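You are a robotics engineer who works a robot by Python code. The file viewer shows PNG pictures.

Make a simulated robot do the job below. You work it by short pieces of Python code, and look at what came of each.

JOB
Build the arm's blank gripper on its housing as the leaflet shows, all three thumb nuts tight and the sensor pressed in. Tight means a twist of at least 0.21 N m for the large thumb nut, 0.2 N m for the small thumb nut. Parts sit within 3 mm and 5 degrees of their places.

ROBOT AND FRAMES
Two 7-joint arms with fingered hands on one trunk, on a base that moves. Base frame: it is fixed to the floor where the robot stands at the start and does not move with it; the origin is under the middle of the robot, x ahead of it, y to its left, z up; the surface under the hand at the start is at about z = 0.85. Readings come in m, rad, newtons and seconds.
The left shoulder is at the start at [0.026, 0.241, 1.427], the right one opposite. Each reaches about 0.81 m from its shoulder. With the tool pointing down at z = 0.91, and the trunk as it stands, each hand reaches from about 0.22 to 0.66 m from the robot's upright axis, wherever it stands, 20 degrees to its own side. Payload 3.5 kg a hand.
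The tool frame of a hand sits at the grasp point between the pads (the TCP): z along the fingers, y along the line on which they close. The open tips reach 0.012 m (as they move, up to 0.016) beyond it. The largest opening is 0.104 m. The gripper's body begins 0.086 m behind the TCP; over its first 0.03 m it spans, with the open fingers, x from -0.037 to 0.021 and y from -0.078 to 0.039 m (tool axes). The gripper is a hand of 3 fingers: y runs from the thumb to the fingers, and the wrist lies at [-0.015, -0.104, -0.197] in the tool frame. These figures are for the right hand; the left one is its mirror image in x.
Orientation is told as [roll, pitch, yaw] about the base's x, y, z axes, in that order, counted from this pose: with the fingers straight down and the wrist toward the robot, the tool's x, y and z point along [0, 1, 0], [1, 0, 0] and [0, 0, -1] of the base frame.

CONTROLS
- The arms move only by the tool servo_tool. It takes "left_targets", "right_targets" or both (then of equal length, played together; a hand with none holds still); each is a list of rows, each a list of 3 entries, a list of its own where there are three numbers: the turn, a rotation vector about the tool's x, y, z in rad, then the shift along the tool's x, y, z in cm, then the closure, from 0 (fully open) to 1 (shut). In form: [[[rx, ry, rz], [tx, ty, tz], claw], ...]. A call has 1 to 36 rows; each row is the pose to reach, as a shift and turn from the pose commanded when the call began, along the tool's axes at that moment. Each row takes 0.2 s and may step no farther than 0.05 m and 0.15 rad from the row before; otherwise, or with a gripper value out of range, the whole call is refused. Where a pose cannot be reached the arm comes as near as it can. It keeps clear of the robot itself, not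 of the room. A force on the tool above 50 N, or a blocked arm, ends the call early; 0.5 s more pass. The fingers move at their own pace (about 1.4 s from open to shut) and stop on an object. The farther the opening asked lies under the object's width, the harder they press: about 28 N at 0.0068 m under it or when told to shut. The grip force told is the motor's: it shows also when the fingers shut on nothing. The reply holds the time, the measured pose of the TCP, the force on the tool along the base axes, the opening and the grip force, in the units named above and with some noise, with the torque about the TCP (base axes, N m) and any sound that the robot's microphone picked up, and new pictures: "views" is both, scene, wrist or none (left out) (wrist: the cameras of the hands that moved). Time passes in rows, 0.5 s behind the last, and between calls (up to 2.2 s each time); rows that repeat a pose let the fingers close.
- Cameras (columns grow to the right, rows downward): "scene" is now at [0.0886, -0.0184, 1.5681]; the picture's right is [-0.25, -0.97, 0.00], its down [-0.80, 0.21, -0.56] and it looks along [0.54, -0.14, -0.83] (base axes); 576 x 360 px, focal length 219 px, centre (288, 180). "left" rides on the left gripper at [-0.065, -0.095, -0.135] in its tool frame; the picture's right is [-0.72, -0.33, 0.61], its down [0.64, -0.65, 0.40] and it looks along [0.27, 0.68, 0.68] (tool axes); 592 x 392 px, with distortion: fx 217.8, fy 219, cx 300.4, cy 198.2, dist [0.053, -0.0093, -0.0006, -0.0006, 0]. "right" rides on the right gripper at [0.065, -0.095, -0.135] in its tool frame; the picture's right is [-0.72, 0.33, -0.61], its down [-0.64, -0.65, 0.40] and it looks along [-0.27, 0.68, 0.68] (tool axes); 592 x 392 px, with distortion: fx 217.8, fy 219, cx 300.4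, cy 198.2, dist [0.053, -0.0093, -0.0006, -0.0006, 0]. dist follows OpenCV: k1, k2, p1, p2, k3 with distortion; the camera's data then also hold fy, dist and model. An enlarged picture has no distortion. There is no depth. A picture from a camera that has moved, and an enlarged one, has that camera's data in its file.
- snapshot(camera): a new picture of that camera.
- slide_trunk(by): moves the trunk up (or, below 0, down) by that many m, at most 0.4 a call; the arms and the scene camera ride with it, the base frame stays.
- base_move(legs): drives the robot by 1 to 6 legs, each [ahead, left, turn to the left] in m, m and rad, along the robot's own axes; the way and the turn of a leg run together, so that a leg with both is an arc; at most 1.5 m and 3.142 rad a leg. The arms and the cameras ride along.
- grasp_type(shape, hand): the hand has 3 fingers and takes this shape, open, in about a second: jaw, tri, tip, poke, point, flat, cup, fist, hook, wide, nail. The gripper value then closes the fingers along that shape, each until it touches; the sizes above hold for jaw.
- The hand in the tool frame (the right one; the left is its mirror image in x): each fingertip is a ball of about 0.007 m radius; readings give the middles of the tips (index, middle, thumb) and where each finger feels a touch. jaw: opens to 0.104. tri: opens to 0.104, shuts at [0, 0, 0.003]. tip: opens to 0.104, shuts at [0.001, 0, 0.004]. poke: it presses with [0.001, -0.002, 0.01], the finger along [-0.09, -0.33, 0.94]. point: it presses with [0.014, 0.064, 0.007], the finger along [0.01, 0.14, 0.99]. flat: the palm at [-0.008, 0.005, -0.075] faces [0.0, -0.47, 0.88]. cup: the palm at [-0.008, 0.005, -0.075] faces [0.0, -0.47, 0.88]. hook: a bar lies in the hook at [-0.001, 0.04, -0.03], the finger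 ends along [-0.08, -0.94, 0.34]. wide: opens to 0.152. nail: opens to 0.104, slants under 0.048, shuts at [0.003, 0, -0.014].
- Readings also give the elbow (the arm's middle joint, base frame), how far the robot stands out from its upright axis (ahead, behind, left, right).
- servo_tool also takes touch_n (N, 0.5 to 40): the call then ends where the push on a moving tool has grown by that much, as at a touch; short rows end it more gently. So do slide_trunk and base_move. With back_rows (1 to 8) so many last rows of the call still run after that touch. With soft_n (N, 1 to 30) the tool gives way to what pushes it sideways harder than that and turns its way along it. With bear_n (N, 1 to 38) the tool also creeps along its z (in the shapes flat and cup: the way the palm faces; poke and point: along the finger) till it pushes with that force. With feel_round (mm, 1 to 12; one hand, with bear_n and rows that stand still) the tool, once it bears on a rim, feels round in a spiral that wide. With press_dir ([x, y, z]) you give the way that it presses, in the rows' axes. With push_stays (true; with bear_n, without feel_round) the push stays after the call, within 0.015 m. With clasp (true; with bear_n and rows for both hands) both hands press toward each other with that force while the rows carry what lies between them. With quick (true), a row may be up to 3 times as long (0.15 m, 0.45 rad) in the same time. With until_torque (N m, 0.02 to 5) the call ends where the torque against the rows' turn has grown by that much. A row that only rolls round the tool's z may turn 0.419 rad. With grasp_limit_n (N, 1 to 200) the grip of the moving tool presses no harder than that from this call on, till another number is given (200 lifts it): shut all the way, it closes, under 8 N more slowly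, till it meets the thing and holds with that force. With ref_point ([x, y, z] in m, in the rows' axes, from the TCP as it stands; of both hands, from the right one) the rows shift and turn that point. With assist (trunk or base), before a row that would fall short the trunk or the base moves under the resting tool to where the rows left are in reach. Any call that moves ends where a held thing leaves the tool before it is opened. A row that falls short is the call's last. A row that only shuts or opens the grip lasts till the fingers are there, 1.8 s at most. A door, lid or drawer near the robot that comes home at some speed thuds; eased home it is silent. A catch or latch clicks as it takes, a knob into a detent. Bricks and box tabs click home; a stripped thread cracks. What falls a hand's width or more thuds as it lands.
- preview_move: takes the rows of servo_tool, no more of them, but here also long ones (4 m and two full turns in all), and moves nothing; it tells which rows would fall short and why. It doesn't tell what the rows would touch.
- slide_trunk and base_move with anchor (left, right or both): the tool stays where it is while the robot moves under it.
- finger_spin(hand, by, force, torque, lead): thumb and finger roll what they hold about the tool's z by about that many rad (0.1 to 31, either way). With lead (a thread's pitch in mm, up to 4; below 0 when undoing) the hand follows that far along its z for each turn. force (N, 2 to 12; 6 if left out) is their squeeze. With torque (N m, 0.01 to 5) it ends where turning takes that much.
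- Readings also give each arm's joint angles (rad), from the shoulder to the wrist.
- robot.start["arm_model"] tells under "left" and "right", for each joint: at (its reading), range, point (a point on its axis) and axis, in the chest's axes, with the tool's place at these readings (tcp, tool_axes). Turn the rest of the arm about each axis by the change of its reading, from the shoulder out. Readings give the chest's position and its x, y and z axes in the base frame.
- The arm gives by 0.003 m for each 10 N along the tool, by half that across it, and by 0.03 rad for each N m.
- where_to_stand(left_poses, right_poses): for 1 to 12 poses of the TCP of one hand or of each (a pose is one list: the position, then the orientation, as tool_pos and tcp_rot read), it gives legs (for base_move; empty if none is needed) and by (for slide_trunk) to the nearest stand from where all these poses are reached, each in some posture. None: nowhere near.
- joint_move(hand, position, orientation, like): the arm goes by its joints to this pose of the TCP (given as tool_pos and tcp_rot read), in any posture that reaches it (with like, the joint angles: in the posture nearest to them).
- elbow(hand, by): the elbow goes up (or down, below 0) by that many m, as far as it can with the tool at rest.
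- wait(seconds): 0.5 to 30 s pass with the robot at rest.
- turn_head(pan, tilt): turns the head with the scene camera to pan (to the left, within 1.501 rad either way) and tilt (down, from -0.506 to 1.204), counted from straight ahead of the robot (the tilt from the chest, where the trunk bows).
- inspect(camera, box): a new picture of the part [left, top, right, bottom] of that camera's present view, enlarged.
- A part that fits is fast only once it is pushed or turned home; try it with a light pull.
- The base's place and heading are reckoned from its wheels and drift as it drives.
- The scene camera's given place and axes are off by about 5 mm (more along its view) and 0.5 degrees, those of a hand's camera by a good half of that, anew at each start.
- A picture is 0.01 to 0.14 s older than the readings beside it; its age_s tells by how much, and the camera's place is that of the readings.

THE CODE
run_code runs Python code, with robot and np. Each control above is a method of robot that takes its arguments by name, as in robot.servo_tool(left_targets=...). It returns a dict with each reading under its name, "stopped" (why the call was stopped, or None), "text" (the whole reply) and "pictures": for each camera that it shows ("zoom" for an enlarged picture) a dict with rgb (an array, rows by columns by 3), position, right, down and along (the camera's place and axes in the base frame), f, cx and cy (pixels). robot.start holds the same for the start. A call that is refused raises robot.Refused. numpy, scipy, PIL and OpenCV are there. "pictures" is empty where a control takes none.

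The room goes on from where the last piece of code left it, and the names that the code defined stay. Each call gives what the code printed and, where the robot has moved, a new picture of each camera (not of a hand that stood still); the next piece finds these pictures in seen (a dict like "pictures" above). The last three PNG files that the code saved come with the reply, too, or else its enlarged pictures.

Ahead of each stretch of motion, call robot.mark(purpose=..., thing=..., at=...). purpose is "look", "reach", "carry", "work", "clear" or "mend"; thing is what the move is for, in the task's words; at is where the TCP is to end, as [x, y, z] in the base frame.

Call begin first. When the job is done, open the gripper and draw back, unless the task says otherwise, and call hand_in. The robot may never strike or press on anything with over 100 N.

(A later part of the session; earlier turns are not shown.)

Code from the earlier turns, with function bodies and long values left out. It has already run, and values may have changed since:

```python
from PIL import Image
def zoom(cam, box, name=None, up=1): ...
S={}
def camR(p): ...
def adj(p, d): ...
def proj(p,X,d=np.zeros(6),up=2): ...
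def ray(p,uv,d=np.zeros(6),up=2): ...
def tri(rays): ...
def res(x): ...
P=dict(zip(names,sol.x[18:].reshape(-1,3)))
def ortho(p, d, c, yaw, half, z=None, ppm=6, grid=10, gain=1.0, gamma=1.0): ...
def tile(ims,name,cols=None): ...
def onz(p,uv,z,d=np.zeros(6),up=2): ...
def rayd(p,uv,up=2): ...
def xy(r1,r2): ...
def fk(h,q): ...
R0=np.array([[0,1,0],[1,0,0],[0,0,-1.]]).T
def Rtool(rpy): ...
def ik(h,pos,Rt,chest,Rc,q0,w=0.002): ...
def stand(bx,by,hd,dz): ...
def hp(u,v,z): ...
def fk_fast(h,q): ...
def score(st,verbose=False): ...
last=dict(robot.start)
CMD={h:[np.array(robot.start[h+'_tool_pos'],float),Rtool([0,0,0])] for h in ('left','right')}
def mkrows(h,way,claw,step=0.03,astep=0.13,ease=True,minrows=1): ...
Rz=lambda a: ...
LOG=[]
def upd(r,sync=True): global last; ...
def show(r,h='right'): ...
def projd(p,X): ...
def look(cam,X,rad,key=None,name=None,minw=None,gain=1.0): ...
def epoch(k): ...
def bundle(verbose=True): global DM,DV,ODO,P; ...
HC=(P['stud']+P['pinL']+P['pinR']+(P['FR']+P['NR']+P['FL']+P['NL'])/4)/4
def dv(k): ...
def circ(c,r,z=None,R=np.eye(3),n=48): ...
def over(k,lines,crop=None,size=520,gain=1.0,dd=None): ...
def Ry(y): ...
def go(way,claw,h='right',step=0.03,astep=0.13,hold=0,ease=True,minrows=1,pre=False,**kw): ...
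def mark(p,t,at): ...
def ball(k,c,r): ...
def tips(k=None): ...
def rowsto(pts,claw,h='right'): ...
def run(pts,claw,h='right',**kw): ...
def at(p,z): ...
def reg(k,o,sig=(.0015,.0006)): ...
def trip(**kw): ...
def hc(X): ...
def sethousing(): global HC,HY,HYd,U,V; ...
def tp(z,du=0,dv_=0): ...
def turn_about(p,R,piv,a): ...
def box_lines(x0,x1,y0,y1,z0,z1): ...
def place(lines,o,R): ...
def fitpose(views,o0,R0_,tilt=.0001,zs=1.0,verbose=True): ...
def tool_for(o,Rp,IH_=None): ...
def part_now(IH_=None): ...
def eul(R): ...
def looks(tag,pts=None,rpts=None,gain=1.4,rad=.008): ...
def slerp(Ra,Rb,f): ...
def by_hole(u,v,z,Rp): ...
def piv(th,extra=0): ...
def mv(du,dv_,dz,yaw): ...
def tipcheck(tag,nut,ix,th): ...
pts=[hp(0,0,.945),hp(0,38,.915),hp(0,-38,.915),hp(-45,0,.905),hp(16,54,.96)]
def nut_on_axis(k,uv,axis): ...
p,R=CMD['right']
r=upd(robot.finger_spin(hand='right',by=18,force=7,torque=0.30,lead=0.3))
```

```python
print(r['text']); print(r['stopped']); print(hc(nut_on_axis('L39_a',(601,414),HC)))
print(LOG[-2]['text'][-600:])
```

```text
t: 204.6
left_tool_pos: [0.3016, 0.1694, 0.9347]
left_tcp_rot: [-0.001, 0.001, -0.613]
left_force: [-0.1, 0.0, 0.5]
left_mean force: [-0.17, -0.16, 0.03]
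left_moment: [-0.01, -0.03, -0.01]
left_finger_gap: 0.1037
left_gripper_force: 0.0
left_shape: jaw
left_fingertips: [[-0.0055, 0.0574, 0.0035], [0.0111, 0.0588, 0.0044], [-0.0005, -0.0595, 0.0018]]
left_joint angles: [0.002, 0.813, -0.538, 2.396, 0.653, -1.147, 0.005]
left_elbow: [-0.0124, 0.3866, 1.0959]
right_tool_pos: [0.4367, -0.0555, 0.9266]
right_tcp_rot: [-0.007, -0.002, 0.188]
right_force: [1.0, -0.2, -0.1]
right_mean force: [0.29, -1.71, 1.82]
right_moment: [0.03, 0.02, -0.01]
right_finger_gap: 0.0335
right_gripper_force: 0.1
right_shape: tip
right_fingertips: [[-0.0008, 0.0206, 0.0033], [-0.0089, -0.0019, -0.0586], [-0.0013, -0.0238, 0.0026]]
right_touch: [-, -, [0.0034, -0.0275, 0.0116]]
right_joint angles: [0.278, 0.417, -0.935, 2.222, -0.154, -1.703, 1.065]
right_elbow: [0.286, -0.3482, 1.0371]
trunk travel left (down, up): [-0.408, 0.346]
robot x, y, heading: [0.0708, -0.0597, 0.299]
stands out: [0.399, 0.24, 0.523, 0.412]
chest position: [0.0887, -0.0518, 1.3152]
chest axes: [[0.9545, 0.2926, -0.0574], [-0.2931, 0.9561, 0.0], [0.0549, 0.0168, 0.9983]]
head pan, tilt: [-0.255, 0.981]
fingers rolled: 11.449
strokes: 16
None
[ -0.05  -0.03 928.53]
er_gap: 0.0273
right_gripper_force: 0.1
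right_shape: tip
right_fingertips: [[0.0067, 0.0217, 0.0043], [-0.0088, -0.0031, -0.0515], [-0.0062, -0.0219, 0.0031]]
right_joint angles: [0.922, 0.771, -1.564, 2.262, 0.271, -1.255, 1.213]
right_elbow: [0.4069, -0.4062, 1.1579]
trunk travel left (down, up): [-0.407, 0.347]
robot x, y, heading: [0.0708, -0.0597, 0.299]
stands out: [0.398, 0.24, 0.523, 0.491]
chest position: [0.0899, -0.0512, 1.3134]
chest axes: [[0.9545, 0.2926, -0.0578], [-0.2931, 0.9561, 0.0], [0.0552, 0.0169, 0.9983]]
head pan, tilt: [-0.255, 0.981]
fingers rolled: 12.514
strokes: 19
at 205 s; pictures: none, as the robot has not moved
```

```python
p,R=CMD['right']; N2=onz(S['R39_a'],(645,434),.9285,DM[2]); t_=R.T@(N2-p); print('nut top in tool',t_*1000)
reg('R39_a',dict(pinL=(427,334),sock=(458,706),scrL=(104,554),PL=(509,47),NL=(91,359),PR=(1002,672)),sig=(.003,.002))
# true tool pose from the registered hand camera
def truetool(k):
    p,R=S[k]['tool']['right']; Ra,ca=adj(S[k],DM[2]); Rb,cb=adj(S[k],dv(k)); Q=Rb@Ra.T; return cb+Q@(p-ca),Q@R
pt,Rt=truetool('R39_a'); print('true tcp',hc(pt),eul(Rt@R0.T),'reading',hc(p))
for k in ['R35_a']: print(k,hc(truetool(k)[0]),hc(S[k]['tool']['right'][0]))
```

```text
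nut top in tool [ 4.8748 -4.016  -1.9422]
R39_a e [ 0.0006 -0.0018 -0.0016  0.0008 -0.0005 -0.0002] res [0.8 1.8 0.4 1.9 1.  1.2]
true tcp [  3.58  -4.87 927.34] [-0.39 -0.05 10.9 ] reading [  3.15  -4.91 926.6 ]
R35_a [  0.85  -0.23 943.85] [  0.82  -0.03 944.  ]
at 205 s; pictures: none, as the robot has not moved
```

```python
p,R=CMD['right']; Rg=Ry(50); err=pt-p
g=at(HC,.9290)-Rg@np.array([.0004,-.001,0])-err
r=go([(at(p+.6*(g-p),.9305),Ry(15)),(at(g,.9305),Ry(40)),(g,Rg)],.60,pre=True,hold=1,minrows=6); print(hc(g),r['right_joint angles'])
look('left',[hp(0,0,.945),hp(0,0,.914)],.025,'L40_a','z2.png',gain=1.4); DV['L40']=DV['L35']; look('right',pts,.008,'R40_a','z1.png',gain=1.3);
```

```text
t 206.5 stop None pos [0.4345, -0.0495, 0.9281] rot [-0.11 -0.11 49.96] F [0.1, 0.3, -0.9] M [0.0, -0.03, -0.01] gap 0.0413 grip 0.1
   | right joints allow a turn about the tool's z of: [1.396, -4.014]
[  0.61   0.23 928.26] [0.389, 0.679, -0.944, 2.244, 0.33, -1.257, 0.583]
at 207 s; pictures: scene, right, z2.png, z1.png
```

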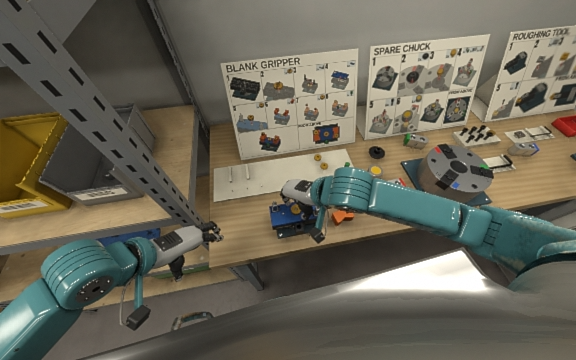

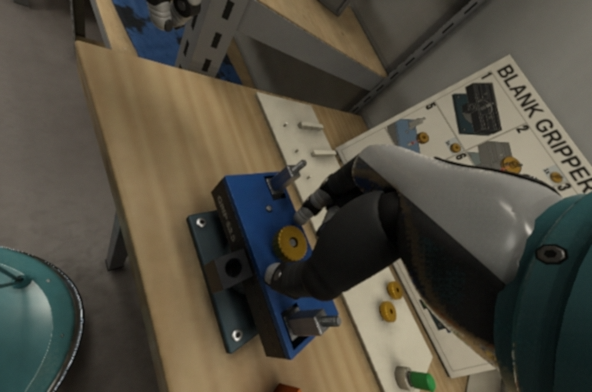

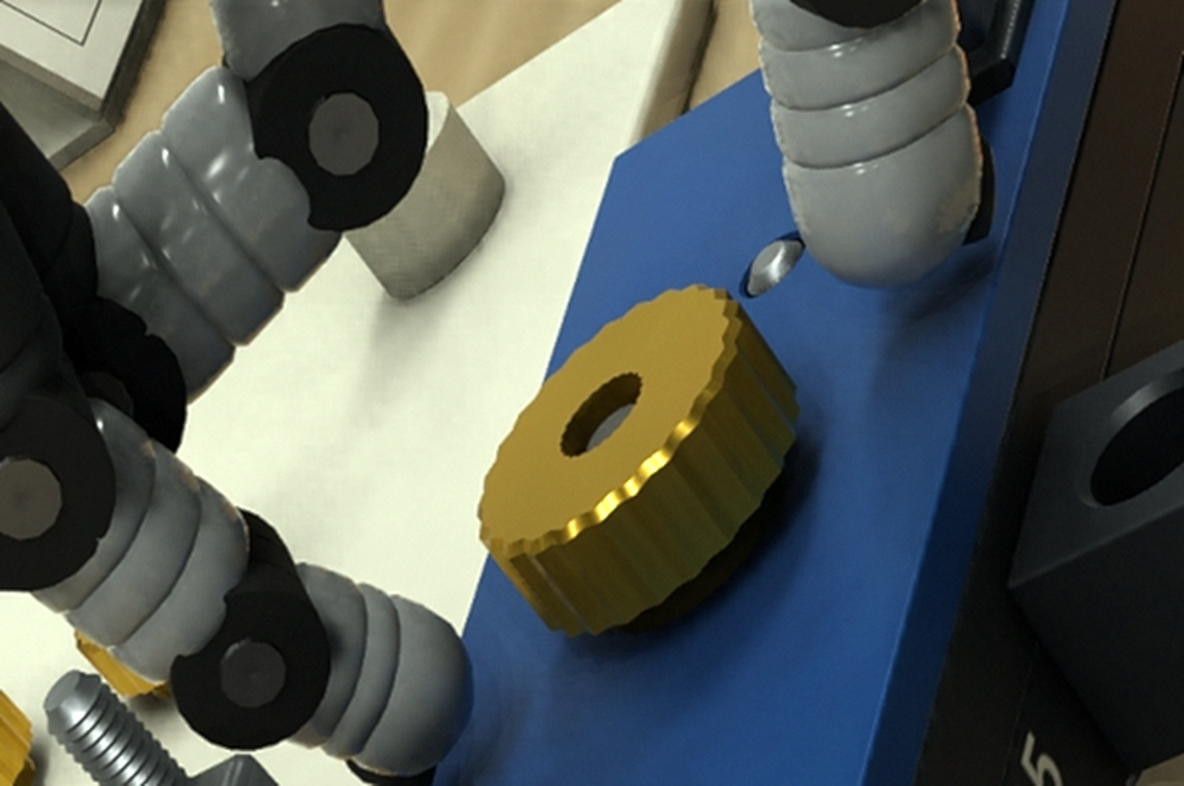

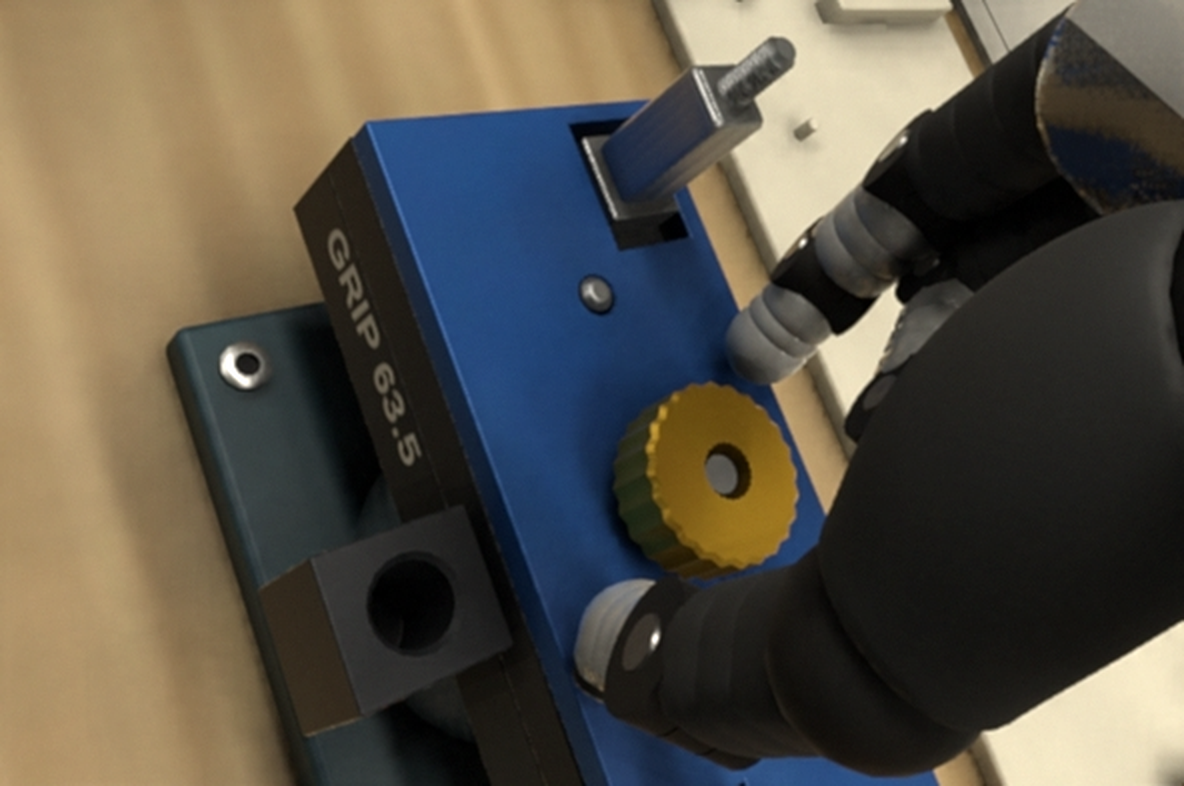

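```python
reg('R40_a',dict(pinL=(598,294),sock=(412,603),scrL=(247,363),PL=(783,52),NL=(353,138)),sig=(.003,.002))
pt,Rt=truetool('R40_a'); t_=Rt.T@(at(HC,.9235)-pt); print('nut middle in tool',t_*1000)
p,R=CMD['right']; sh=R@(t_-np.array([.0004,-.001,.0048])); print(sh*1000)
r=run([(p+sh,R)]*4,[.62,1,1,1],grasp_limit_n=24); print(r['right_fingertips'],r.get('right_mean force'))
def twist(total,lim,step=.03,ref=(.0004,-.001,0),**kw):
    n=int(round(total/step)); rows=[[[0,0,step*(i+1)],[0,0,0],1.0] for i in range(n)]
    r=upd(robot.servo_tool(right_targets=rows,until_torque=lim,ref_point=list(ref),**kw)); show(r); print(r['right_fingertips']); return r
look('left',[hp(0,0,.945),hp(0,0,.914)],.025,'L41_a','z1.png',gain=1.4)
if abs(np.array(r['right_fingertips'])[[0,2],0]).max()<.006:
    r=twist(.6,.27)
    look('left',[hp(0,0,.945),hp(0,0,.914)],.025,'L42_a','z2.png',gain=1.4)
```

```text
R40_a e [ 0.0009 -0.0016 -0.0013  0.0003 -0.0013 -0.0004] res [1.6 3.  0.6 1.6 4.9]
nut middle in tool [-0.6803 -3.5235  5.5282]
[-0.7942 -2.6268 -0.7311]
t 208.6 stop None pos [0.4334, -0.0537, 0.9276] rot [ 0.   -0.17 49.79] F [1.0, 0.6, 0.1] M [-0.03, -0.01, -0.1] gap 0.0221 grip 24.2
   | right_touch: [[0.0004, 0.0162, 0.0038], -, [-0.0001, -0.0115, 0.0028]]
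   | right joints allow a turn about the tool's z of: [1.396, -4.014]
[[-0.0003, 0.0204, 0.004], [-0.0104, -0.0043, -0.0532], [0.0004, -0.0148, 0.0032]] [0.63, 0.41, -0.1]
t 214.5 stop None pos [0.433, -0.054, 0.9281] rot [ 0.06 -0.17 16.16] F [0.6, -3.2, -0.1] M [0.01, 0.02, 0.26] gap 0.0226 grip 24.0
   | right_touch: [[0.0031, 0.0142, 0.0044], -, [0.0036, -0.0115, 0.0029]]
   | right joints allow a turn about the tool's z of: [0.698, -4.712]
[[0.0042, 0.0188, 0.0032], [-0.0096, -0.0018, -0.0592], [0.0015, -0.0153, 0.003]]
at 215 s; pictures: scene, right, z1.png, z2.png
```

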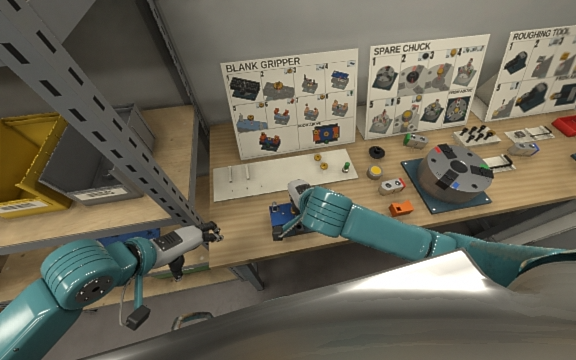

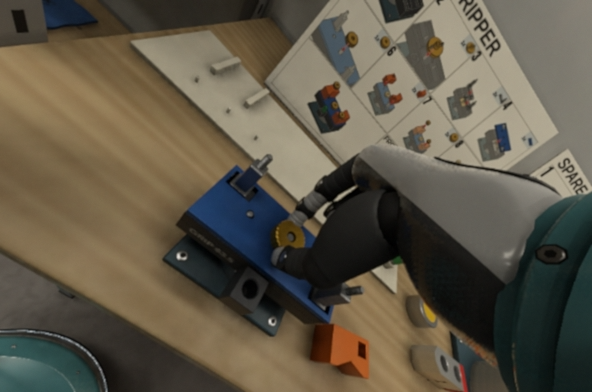

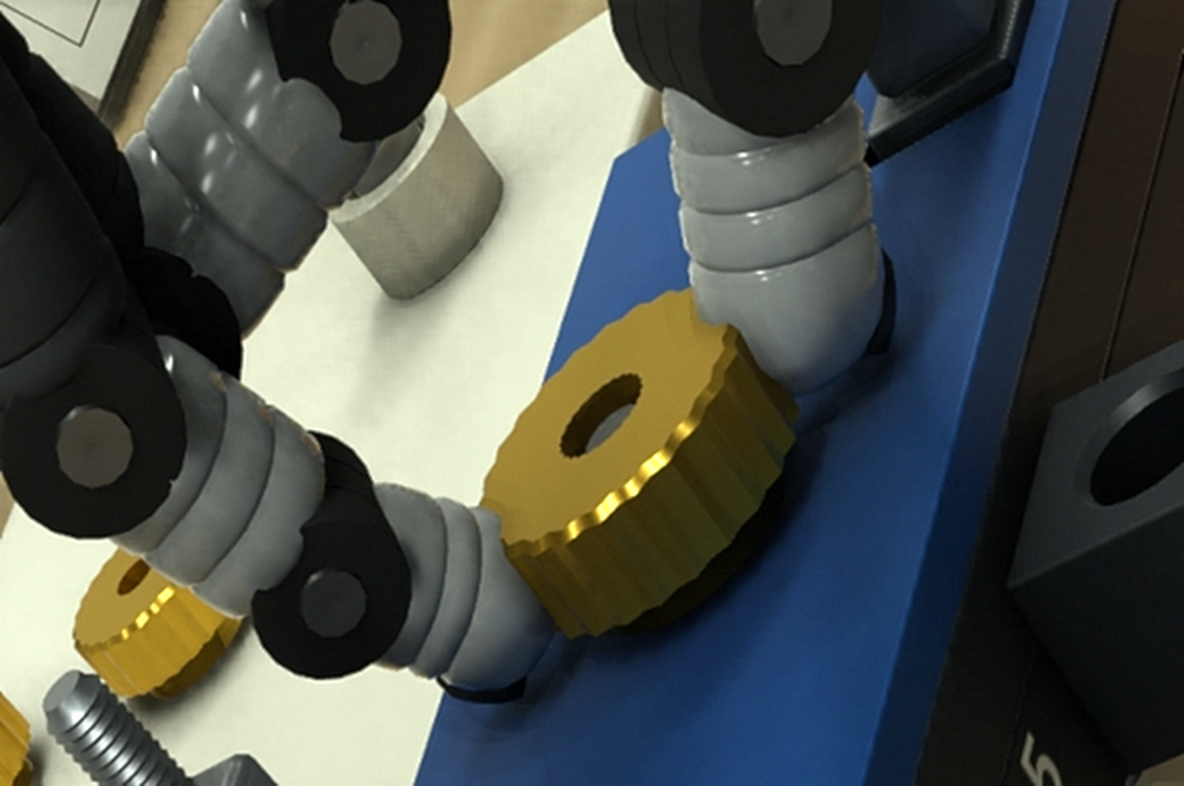

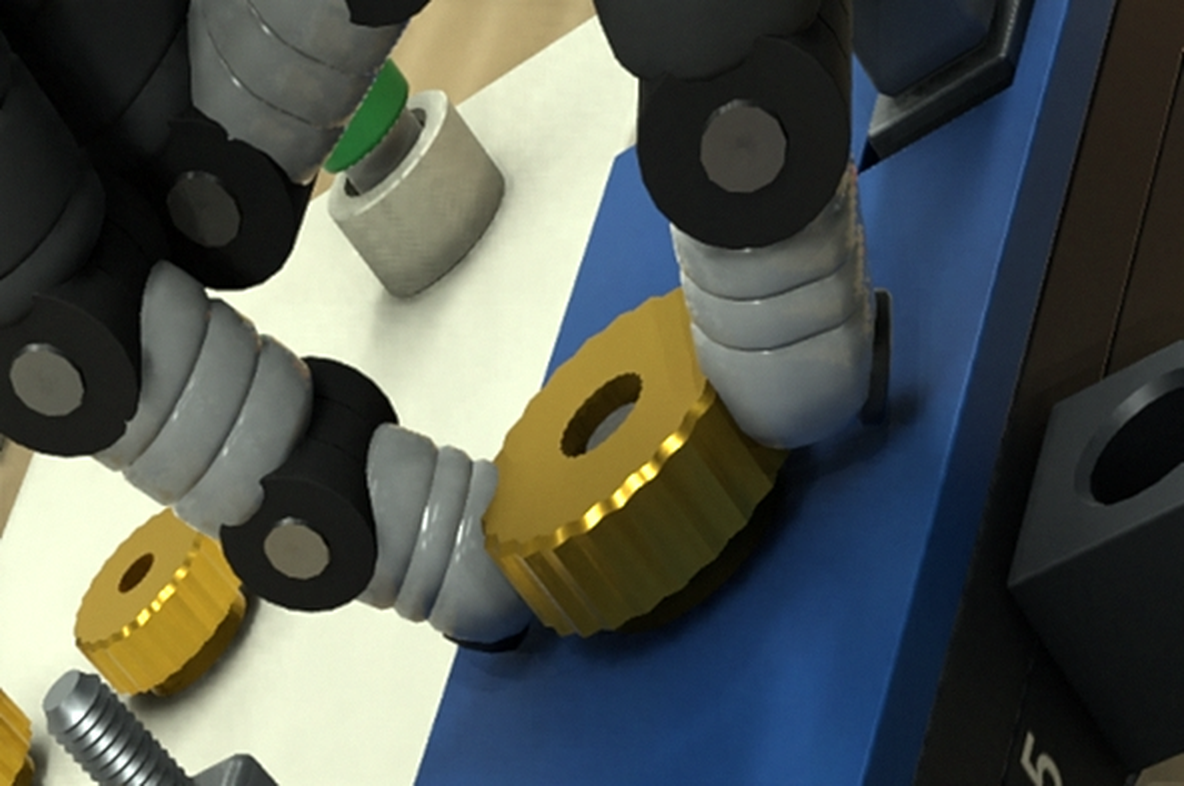

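```python
r=twist(.15,.07,ref=(.0025,.002,0))
def readM(n=3):
    M=[r['right_moment'][2]]
    for i in range(n):
        q=upd(robot.wait(seconds=.5)); M.append(q['right_moment'][2])
    print('Mz',M,np.mean(M),q.get('right_mean force'),q.get('right_touch'))
readM(2)
look('left',[hp(0,0,.945),hp(0,0,.914)],.025,'L43_a','z2.png',gain=1.4);
```

```text
t 215.8 stop None pos [0.4325, -0.054, 0.9281] rot [ 0.23 -0.11  7.73] F [0.9, -1.0, 0.2] M [-0.01, -0.06, 0.29] gap 0.0227 grip 24.0
   | right_touch: [[0.0037, 0.0147, 0.004], -, [0.004, -0.0114, 0.0022]]
   | right joints allow a turn about the tool's z of: [0.698, -4.887]
[[0.0042, 0.0188, 0.0032], [-0.0096, -0.0018, -0.0592], [0.0015, -0.0153, 0.003]]
Mz [0.29, 0.33, 0.32] 0.3133333333333333 [0.02, -0.8, 0.42] [[0.0022, 0.0148, 0.0043], None, [0.0025, -0.0117, 0.0022]]
at 217 s; pictures: scene, right, z2.png
```

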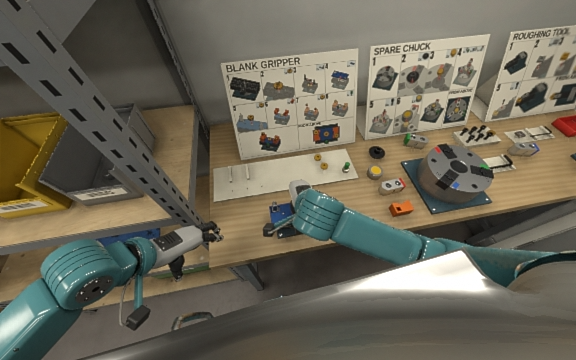

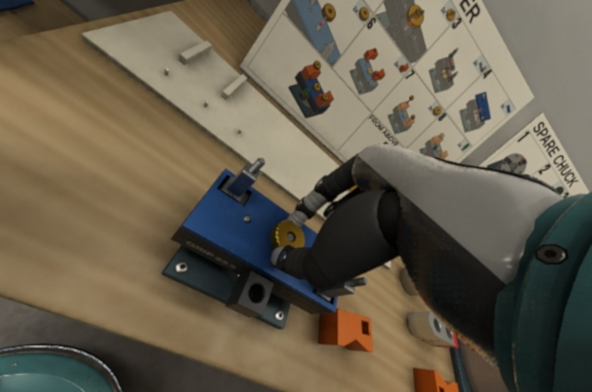

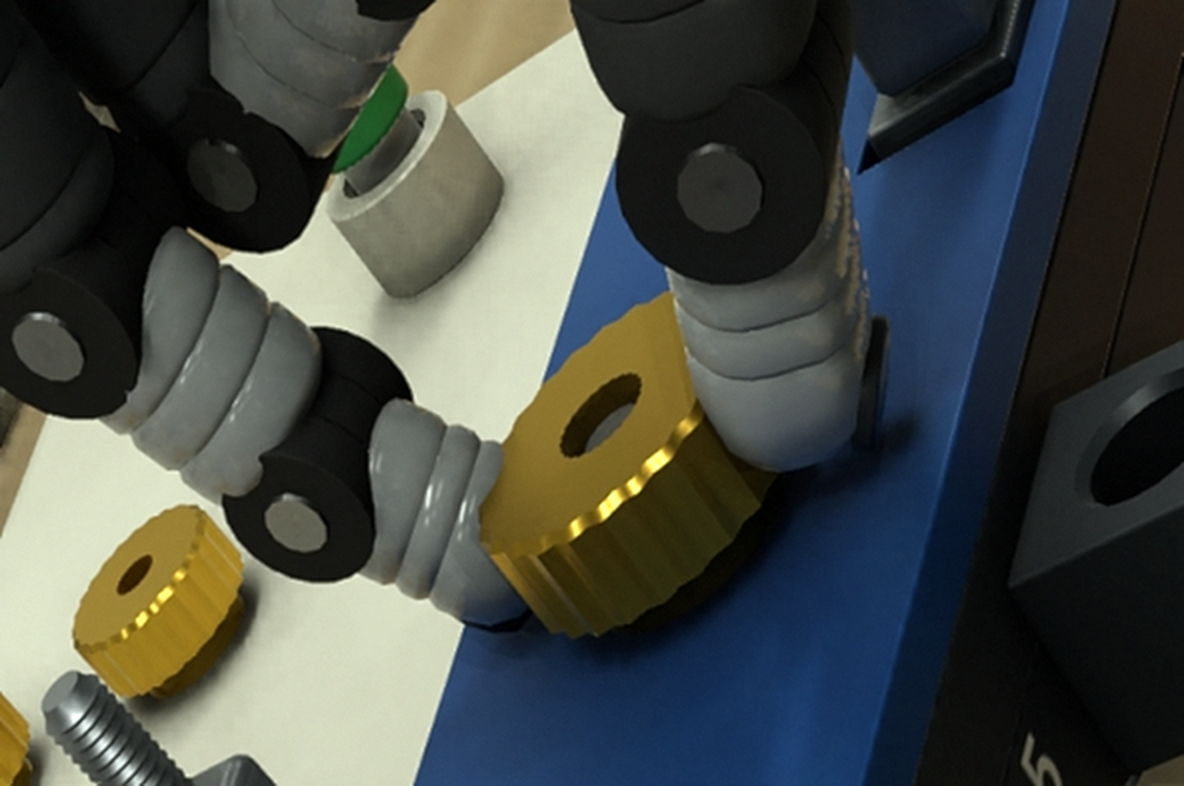

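```python
mark('clear','large thumb nut',CMD['right'][0]+[0,-.01,.055])
p,R=CMD['right']
r=run([(p,R),(p+[0,0,.006],R),(p+[0,0,.02],Rz(.05)@R),(p+[0,0,.04],Rz(.15)@R),(p+[.004,-.008,.054],Rz(.28)@R)],.58)
A,B,C_,D_,Hh=[P['j1'+c] for c in 'ABCDh']
xv=((C_-B)+(D_-A))/2; yv=((A-B)+(D_-C_))/2; aj=(np.arctan2(xv[1],xv[0])+2*(np.arctan2(yv[1],yv[0])-np.pi/2))/3; print(np.degrees(aj),np.linalg.norm(xv),np.linalg.norm(yv))
for n in ['j1A','j1B','j1C','j1D','j1V','j1Cb']: print(n,Rz(aj).T@(P[n]-Hh)*1000)
j1=[A,B,C_,D_,at(A,.85),at(C_,.85)]; j2c=at(P['j2h'],.865)+[.004,-.015,0]
look('scene',j1,.01,'S44_j1','z1.png'); look('scene',[j2c],.04,'S44_j2','z2.png'); look('left',j1+[j2c],.02,'L44_j','z3.png');
```

```text
t 219.1 stop None pos [0.4362, -0.0615, 0.9794] rot [ 0.06 -0.17 22.98] F [-0.1, 0.0, 0.6] M [0.0, 0.01, 0.0] gap 0.0431 grip 0.0
   | right joints allow a turn about the tool's z of: [0.698, -4.538]
-155.93113141131812 0.03154905008716289 0.05355786971854577
j1A [-10.6985  10.592   -0.2239]
j1B [-10.8984 -43.022   -0.2554]
j1C [ 20.8228 -42.9331  -0.1853]
j1D [20.6784 10.5685 -0.2368]
j1V [ 12.0697 -15.3184  -2.8282]
j1Cb [ 20.4432 -42.7932 -28.8923]
at 219 s; pictures: scene, right, z1.png, z2.png, z3.png
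```

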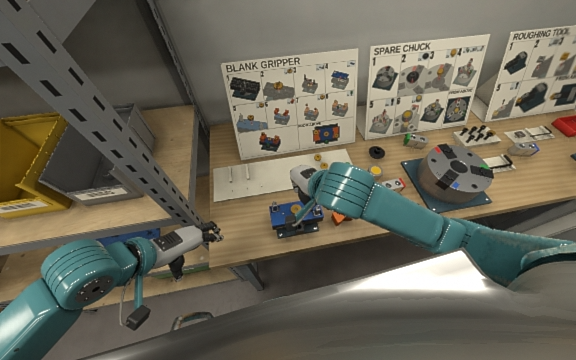

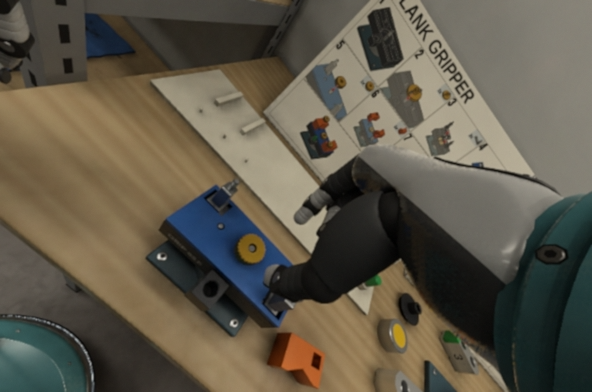

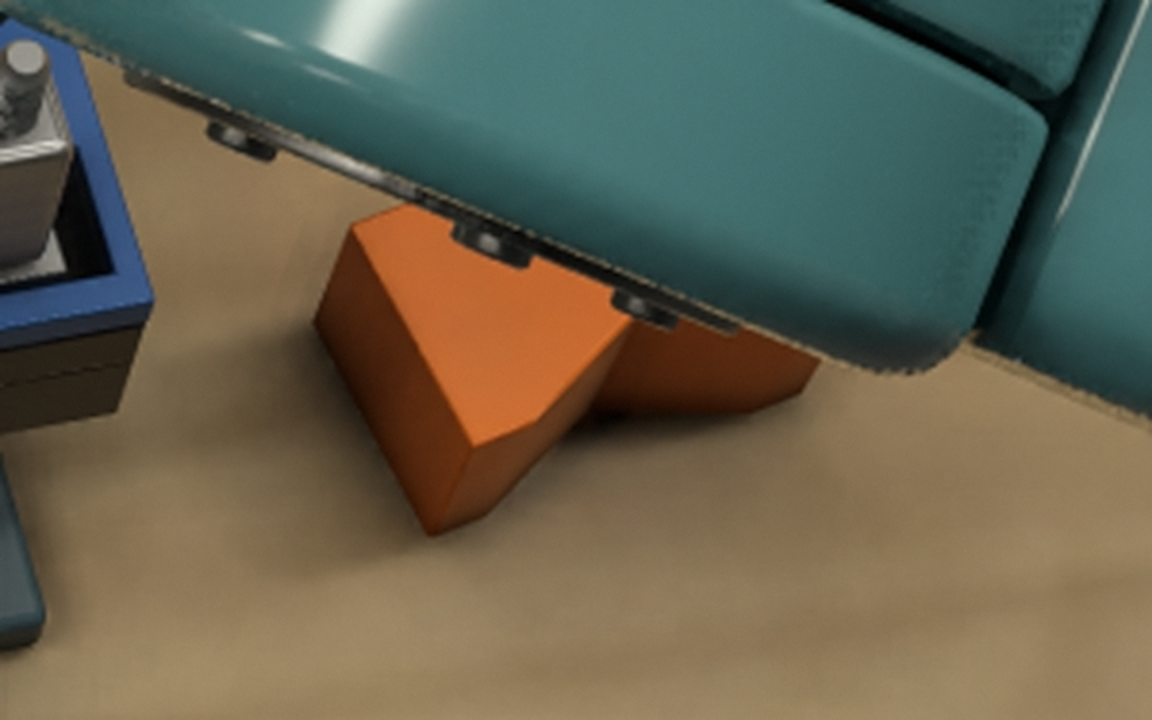

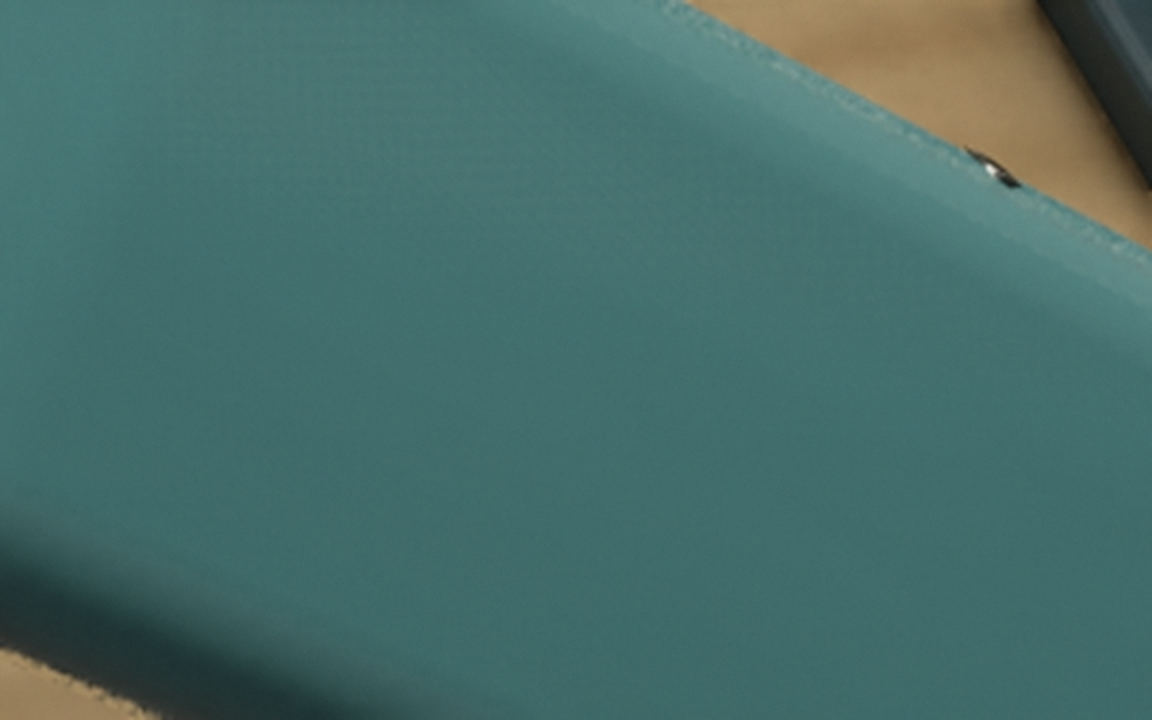

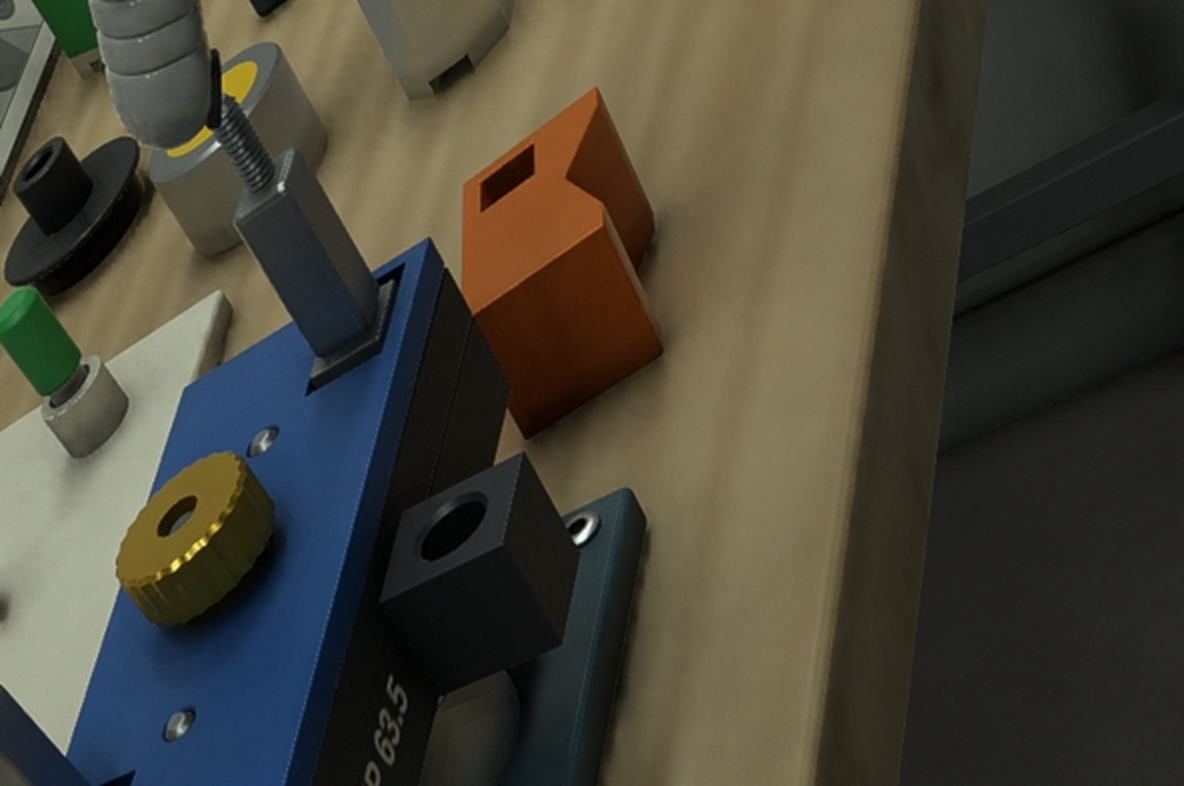

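```python
import inspect as _i
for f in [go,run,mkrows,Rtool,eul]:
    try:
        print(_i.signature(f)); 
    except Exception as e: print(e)
import dis
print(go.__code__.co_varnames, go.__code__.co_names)
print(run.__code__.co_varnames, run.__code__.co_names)
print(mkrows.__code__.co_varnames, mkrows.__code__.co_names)
print(CMD, {k:v for k,v in last.items() if k!='text'})
s=robot.snapshot(camera='scene')['pictures']['scene']
Image.fromarray(s['rgb']).resize((1152,720),Image.LANCZOS).save('z1.png')
look('scene',[P['j1A'],P['j1B'],P['j1C'],P['j1D'],P['j2h'],P['j2A'],P['j2D']+[0.02,-0.05,0]],.02,'S45_j','z2.png',gain=1.3)
look('right',[P['j1A'],P['j1B'],P['j1C'],P['j1D'],P['NR'],P['FR']],.02,'R45_j','z3.png',gain=1.3)
```

```text
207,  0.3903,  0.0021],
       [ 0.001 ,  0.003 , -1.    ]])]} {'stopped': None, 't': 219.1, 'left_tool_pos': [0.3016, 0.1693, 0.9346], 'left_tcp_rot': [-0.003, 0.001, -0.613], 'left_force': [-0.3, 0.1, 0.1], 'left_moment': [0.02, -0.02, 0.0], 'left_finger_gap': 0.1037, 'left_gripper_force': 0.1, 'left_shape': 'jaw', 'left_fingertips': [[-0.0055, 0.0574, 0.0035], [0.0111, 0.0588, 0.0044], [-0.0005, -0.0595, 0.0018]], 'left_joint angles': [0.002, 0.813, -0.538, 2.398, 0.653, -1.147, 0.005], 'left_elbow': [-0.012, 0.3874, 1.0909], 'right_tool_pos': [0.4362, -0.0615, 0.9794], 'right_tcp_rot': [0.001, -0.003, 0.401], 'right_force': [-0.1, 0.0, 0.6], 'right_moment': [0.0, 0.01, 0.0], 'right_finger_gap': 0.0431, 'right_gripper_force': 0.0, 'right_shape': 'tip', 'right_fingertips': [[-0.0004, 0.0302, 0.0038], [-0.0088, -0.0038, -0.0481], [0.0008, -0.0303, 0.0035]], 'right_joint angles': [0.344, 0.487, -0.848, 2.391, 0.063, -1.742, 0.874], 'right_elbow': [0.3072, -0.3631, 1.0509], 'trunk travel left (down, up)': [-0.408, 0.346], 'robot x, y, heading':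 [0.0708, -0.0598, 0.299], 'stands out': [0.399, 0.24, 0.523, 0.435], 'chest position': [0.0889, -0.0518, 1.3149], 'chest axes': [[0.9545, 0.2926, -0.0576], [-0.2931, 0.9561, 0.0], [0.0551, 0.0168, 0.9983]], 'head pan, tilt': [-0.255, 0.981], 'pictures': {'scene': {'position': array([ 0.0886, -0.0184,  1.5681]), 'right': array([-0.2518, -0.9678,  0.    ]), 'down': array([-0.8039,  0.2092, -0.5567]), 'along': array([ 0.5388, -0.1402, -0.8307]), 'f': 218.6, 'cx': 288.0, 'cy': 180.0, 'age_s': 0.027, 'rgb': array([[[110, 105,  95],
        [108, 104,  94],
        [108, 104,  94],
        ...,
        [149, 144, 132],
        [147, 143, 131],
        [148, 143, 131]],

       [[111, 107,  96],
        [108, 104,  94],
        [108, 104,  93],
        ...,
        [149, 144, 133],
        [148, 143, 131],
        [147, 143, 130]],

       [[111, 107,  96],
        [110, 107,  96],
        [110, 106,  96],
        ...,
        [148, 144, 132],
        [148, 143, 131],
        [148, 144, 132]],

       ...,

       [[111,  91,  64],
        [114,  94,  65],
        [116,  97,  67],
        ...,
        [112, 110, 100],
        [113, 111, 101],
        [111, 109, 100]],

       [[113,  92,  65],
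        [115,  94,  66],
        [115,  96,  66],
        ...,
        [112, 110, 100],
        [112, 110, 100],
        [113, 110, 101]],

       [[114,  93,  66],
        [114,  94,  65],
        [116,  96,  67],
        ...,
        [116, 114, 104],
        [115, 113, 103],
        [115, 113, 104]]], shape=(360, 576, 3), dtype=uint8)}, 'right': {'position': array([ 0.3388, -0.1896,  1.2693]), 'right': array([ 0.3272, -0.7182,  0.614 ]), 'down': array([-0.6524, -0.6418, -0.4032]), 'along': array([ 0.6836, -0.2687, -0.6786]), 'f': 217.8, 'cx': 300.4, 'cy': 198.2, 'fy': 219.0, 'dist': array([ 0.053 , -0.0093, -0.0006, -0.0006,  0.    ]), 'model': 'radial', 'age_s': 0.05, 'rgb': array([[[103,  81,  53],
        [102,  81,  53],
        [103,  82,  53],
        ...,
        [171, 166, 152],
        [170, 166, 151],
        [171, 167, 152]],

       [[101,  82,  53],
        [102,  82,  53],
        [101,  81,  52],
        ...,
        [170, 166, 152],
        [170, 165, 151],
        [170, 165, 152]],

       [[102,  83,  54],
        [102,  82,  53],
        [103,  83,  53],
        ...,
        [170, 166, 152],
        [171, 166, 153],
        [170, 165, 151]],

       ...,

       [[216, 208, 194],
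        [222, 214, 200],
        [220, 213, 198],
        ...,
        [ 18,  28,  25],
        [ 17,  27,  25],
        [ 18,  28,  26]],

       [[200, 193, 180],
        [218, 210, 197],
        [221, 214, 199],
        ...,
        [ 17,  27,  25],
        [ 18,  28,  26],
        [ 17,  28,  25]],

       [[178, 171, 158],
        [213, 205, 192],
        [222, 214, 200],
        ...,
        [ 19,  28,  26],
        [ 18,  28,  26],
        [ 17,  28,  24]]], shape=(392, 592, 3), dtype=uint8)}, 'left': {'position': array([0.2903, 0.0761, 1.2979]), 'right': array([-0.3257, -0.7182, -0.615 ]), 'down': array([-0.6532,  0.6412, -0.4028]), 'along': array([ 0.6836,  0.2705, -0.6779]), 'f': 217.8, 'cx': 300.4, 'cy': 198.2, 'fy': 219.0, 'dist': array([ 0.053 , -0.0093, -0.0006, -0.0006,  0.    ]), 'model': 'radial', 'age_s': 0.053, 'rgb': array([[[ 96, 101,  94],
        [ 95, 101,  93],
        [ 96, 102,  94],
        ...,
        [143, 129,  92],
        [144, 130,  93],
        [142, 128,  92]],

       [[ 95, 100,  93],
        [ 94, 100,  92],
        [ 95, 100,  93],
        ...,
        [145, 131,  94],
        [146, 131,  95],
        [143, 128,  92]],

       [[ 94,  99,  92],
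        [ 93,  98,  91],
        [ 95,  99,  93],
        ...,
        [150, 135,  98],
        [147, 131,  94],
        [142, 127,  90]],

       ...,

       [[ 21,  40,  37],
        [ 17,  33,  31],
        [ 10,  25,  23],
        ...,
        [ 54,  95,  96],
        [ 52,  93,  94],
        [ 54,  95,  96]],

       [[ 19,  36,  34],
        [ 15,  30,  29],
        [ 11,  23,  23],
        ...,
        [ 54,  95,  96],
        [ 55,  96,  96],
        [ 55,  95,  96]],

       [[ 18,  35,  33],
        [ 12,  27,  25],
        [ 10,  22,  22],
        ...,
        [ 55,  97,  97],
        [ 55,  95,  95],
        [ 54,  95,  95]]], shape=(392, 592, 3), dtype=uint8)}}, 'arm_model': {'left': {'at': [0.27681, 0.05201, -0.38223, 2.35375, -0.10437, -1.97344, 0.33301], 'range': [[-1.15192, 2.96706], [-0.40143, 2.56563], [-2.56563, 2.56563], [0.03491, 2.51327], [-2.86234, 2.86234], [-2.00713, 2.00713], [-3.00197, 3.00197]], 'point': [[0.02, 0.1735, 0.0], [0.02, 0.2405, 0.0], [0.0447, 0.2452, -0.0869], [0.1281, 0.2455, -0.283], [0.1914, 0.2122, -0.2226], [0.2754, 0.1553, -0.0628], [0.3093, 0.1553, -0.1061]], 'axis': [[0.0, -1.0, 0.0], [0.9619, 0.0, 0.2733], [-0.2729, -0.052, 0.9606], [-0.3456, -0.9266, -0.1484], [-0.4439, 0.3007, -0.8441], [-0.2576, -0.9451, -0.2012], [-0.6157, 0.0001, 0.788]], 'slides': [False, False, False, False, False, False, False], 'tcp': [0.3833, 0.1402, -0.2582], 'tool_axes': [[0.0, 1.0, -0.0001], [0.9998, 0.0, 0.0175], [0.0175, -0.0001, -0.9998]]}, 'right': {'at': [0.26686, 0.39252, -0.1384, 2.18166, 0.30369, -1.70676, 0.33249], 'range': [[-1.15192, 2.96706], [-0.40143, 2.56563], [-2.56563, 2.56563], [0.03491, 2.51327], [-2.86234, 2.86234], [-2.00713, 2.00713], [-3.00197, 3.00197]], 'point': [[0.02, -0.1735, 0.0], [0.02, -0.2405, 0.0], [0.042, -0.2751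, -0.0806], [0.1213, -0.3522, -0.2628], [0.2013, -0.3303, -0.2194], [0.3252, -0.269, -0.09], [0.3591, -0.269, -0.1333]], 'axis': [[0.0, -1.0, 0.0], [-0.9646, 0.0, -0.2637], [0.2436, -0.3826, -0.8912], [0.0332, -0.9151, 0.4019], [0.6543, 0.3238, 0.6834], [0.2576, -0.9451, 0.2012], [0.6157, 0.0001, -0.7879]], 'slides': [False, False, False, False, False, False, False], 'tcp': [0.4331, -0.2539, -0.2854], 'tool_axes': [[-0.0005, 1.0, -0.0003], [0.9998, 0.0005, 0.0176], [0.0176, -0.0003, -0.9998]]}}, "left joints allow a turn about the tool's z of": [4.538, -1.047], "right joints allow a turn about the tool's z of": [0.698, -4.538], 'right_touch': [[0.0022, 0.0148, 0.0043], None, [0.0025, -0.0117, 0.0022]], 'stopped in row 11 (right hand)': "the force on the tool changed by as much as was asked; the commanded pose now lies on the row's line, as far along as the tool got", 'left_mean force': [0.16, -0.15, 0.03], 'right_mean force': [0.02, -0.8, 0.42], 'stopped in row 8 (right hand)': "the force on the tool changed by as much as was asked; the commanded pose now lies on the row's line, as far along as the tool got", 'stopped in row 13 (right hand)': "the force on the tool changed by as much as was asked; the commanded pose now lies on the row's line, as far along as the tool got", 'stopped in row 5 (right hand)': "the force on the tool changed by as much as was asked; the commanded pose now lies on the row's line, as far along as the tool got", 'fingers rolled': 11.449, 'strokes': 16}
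at 219 s; pictures: z1.png, z2.png, z3.png
```

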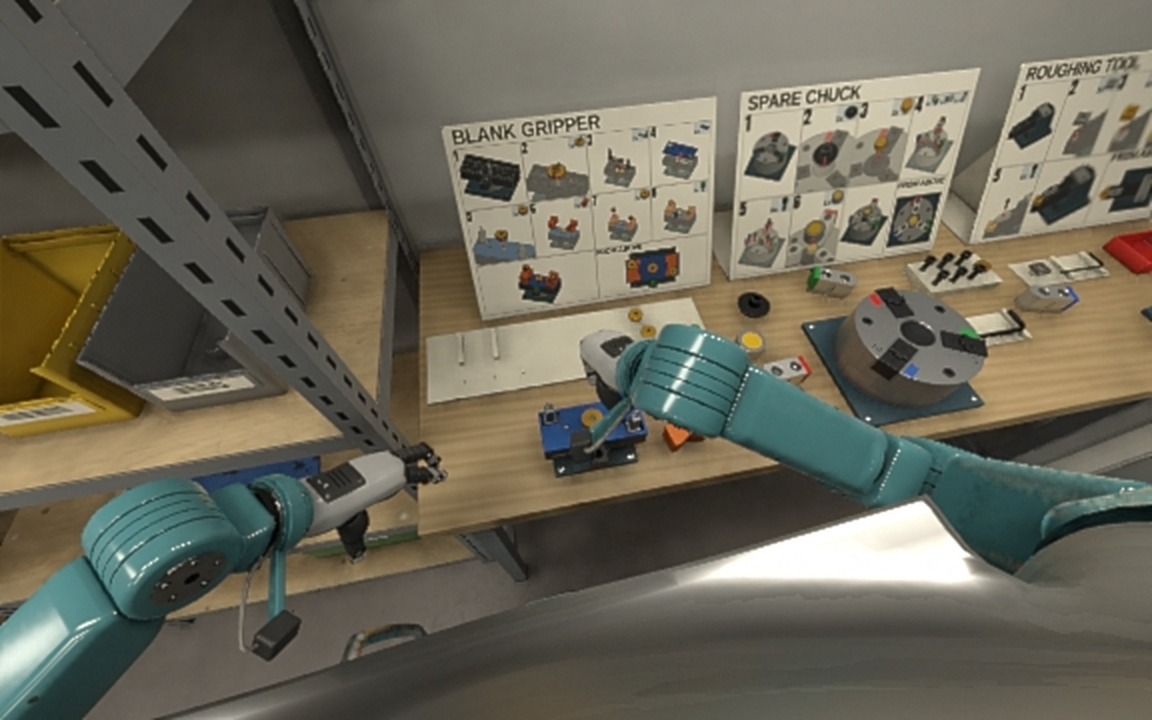

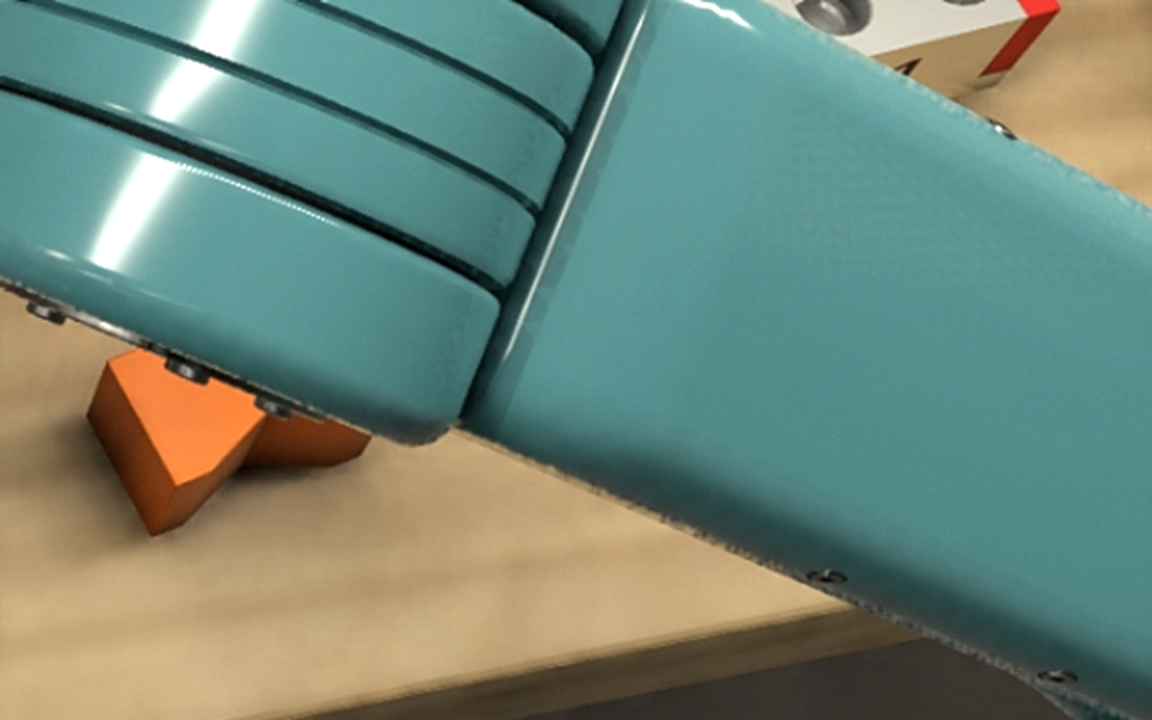

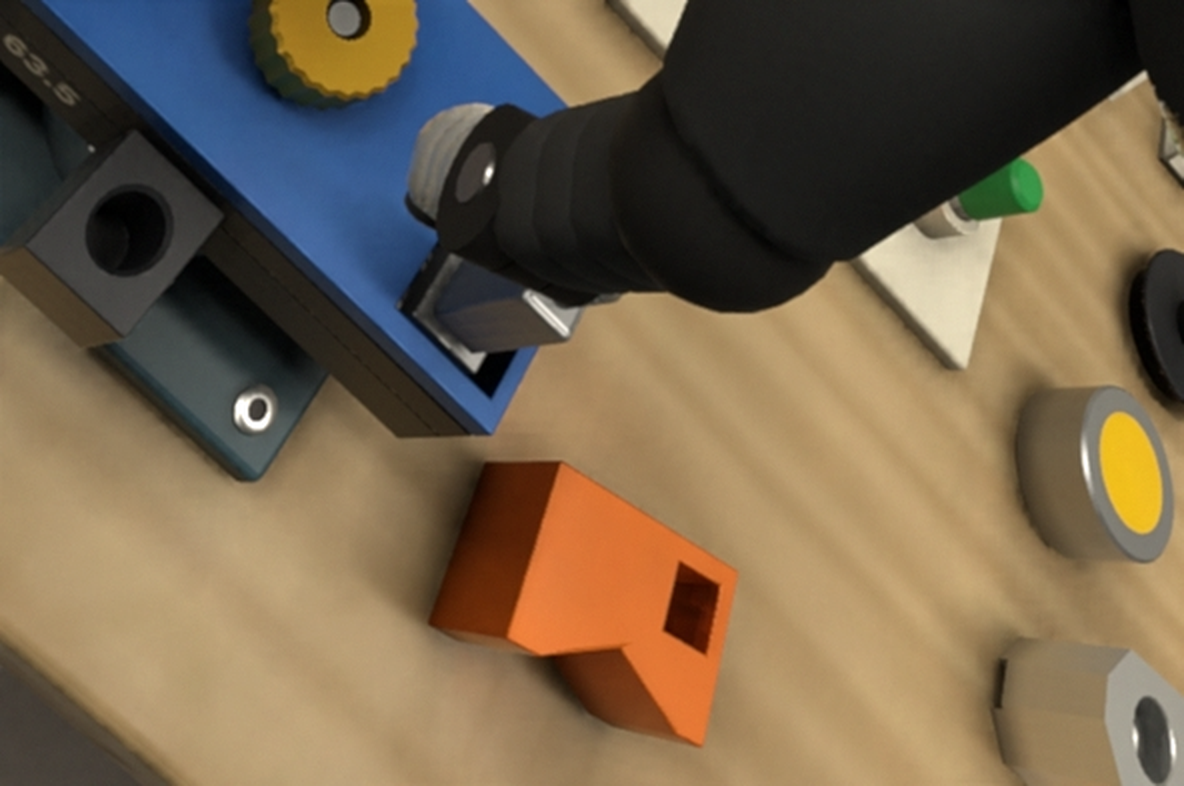

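```python
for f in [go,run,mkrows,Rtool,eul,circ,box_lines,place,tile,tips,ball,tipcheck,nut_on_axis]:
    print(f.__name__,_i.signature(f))
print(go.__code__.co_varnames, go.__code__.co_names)
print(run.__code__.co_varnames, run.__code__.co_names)
for n,b in enumerate([[250,112,358,160],[265,92,358,130]]):
    z=robot.inspect(camera='scene',box=b)['pictures']['zoom']
    Image.fromarray(z['rgb']).resize((z['rgb'].shape[1]*2,z['rgb'].shape[0]*2),Image.LANCZOS).save('z%d.png'%(n+1))
print(DM)
```

```text
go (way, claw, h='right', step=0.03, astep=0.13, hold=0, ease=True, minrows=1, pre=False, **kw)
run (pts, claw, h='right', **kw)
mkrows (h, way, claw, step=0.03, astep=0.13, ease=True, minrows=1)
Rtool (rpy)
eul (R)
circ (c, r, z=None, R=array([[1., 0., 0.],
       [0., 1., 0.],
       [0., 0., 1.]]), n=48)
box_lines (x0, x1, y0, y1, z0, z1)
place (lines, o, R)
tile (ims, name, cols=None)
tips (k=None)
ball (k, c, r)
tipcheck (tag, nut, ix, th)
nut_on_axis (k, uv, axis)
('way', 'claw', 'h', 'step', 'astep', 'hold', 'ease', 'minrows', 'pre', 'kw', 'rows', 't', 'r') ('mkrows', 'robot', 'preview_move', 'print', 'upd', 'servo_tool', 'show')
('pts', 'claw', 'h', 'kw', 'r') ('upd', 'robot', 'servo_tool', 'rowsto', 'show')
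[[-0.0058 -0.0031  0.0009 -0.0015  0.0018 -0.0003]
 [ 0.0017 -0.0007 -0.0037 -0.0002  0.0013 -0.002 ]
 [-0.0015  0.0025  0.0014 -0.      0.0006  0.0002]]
at 219 s; pictures: z1.png, z2.png
```

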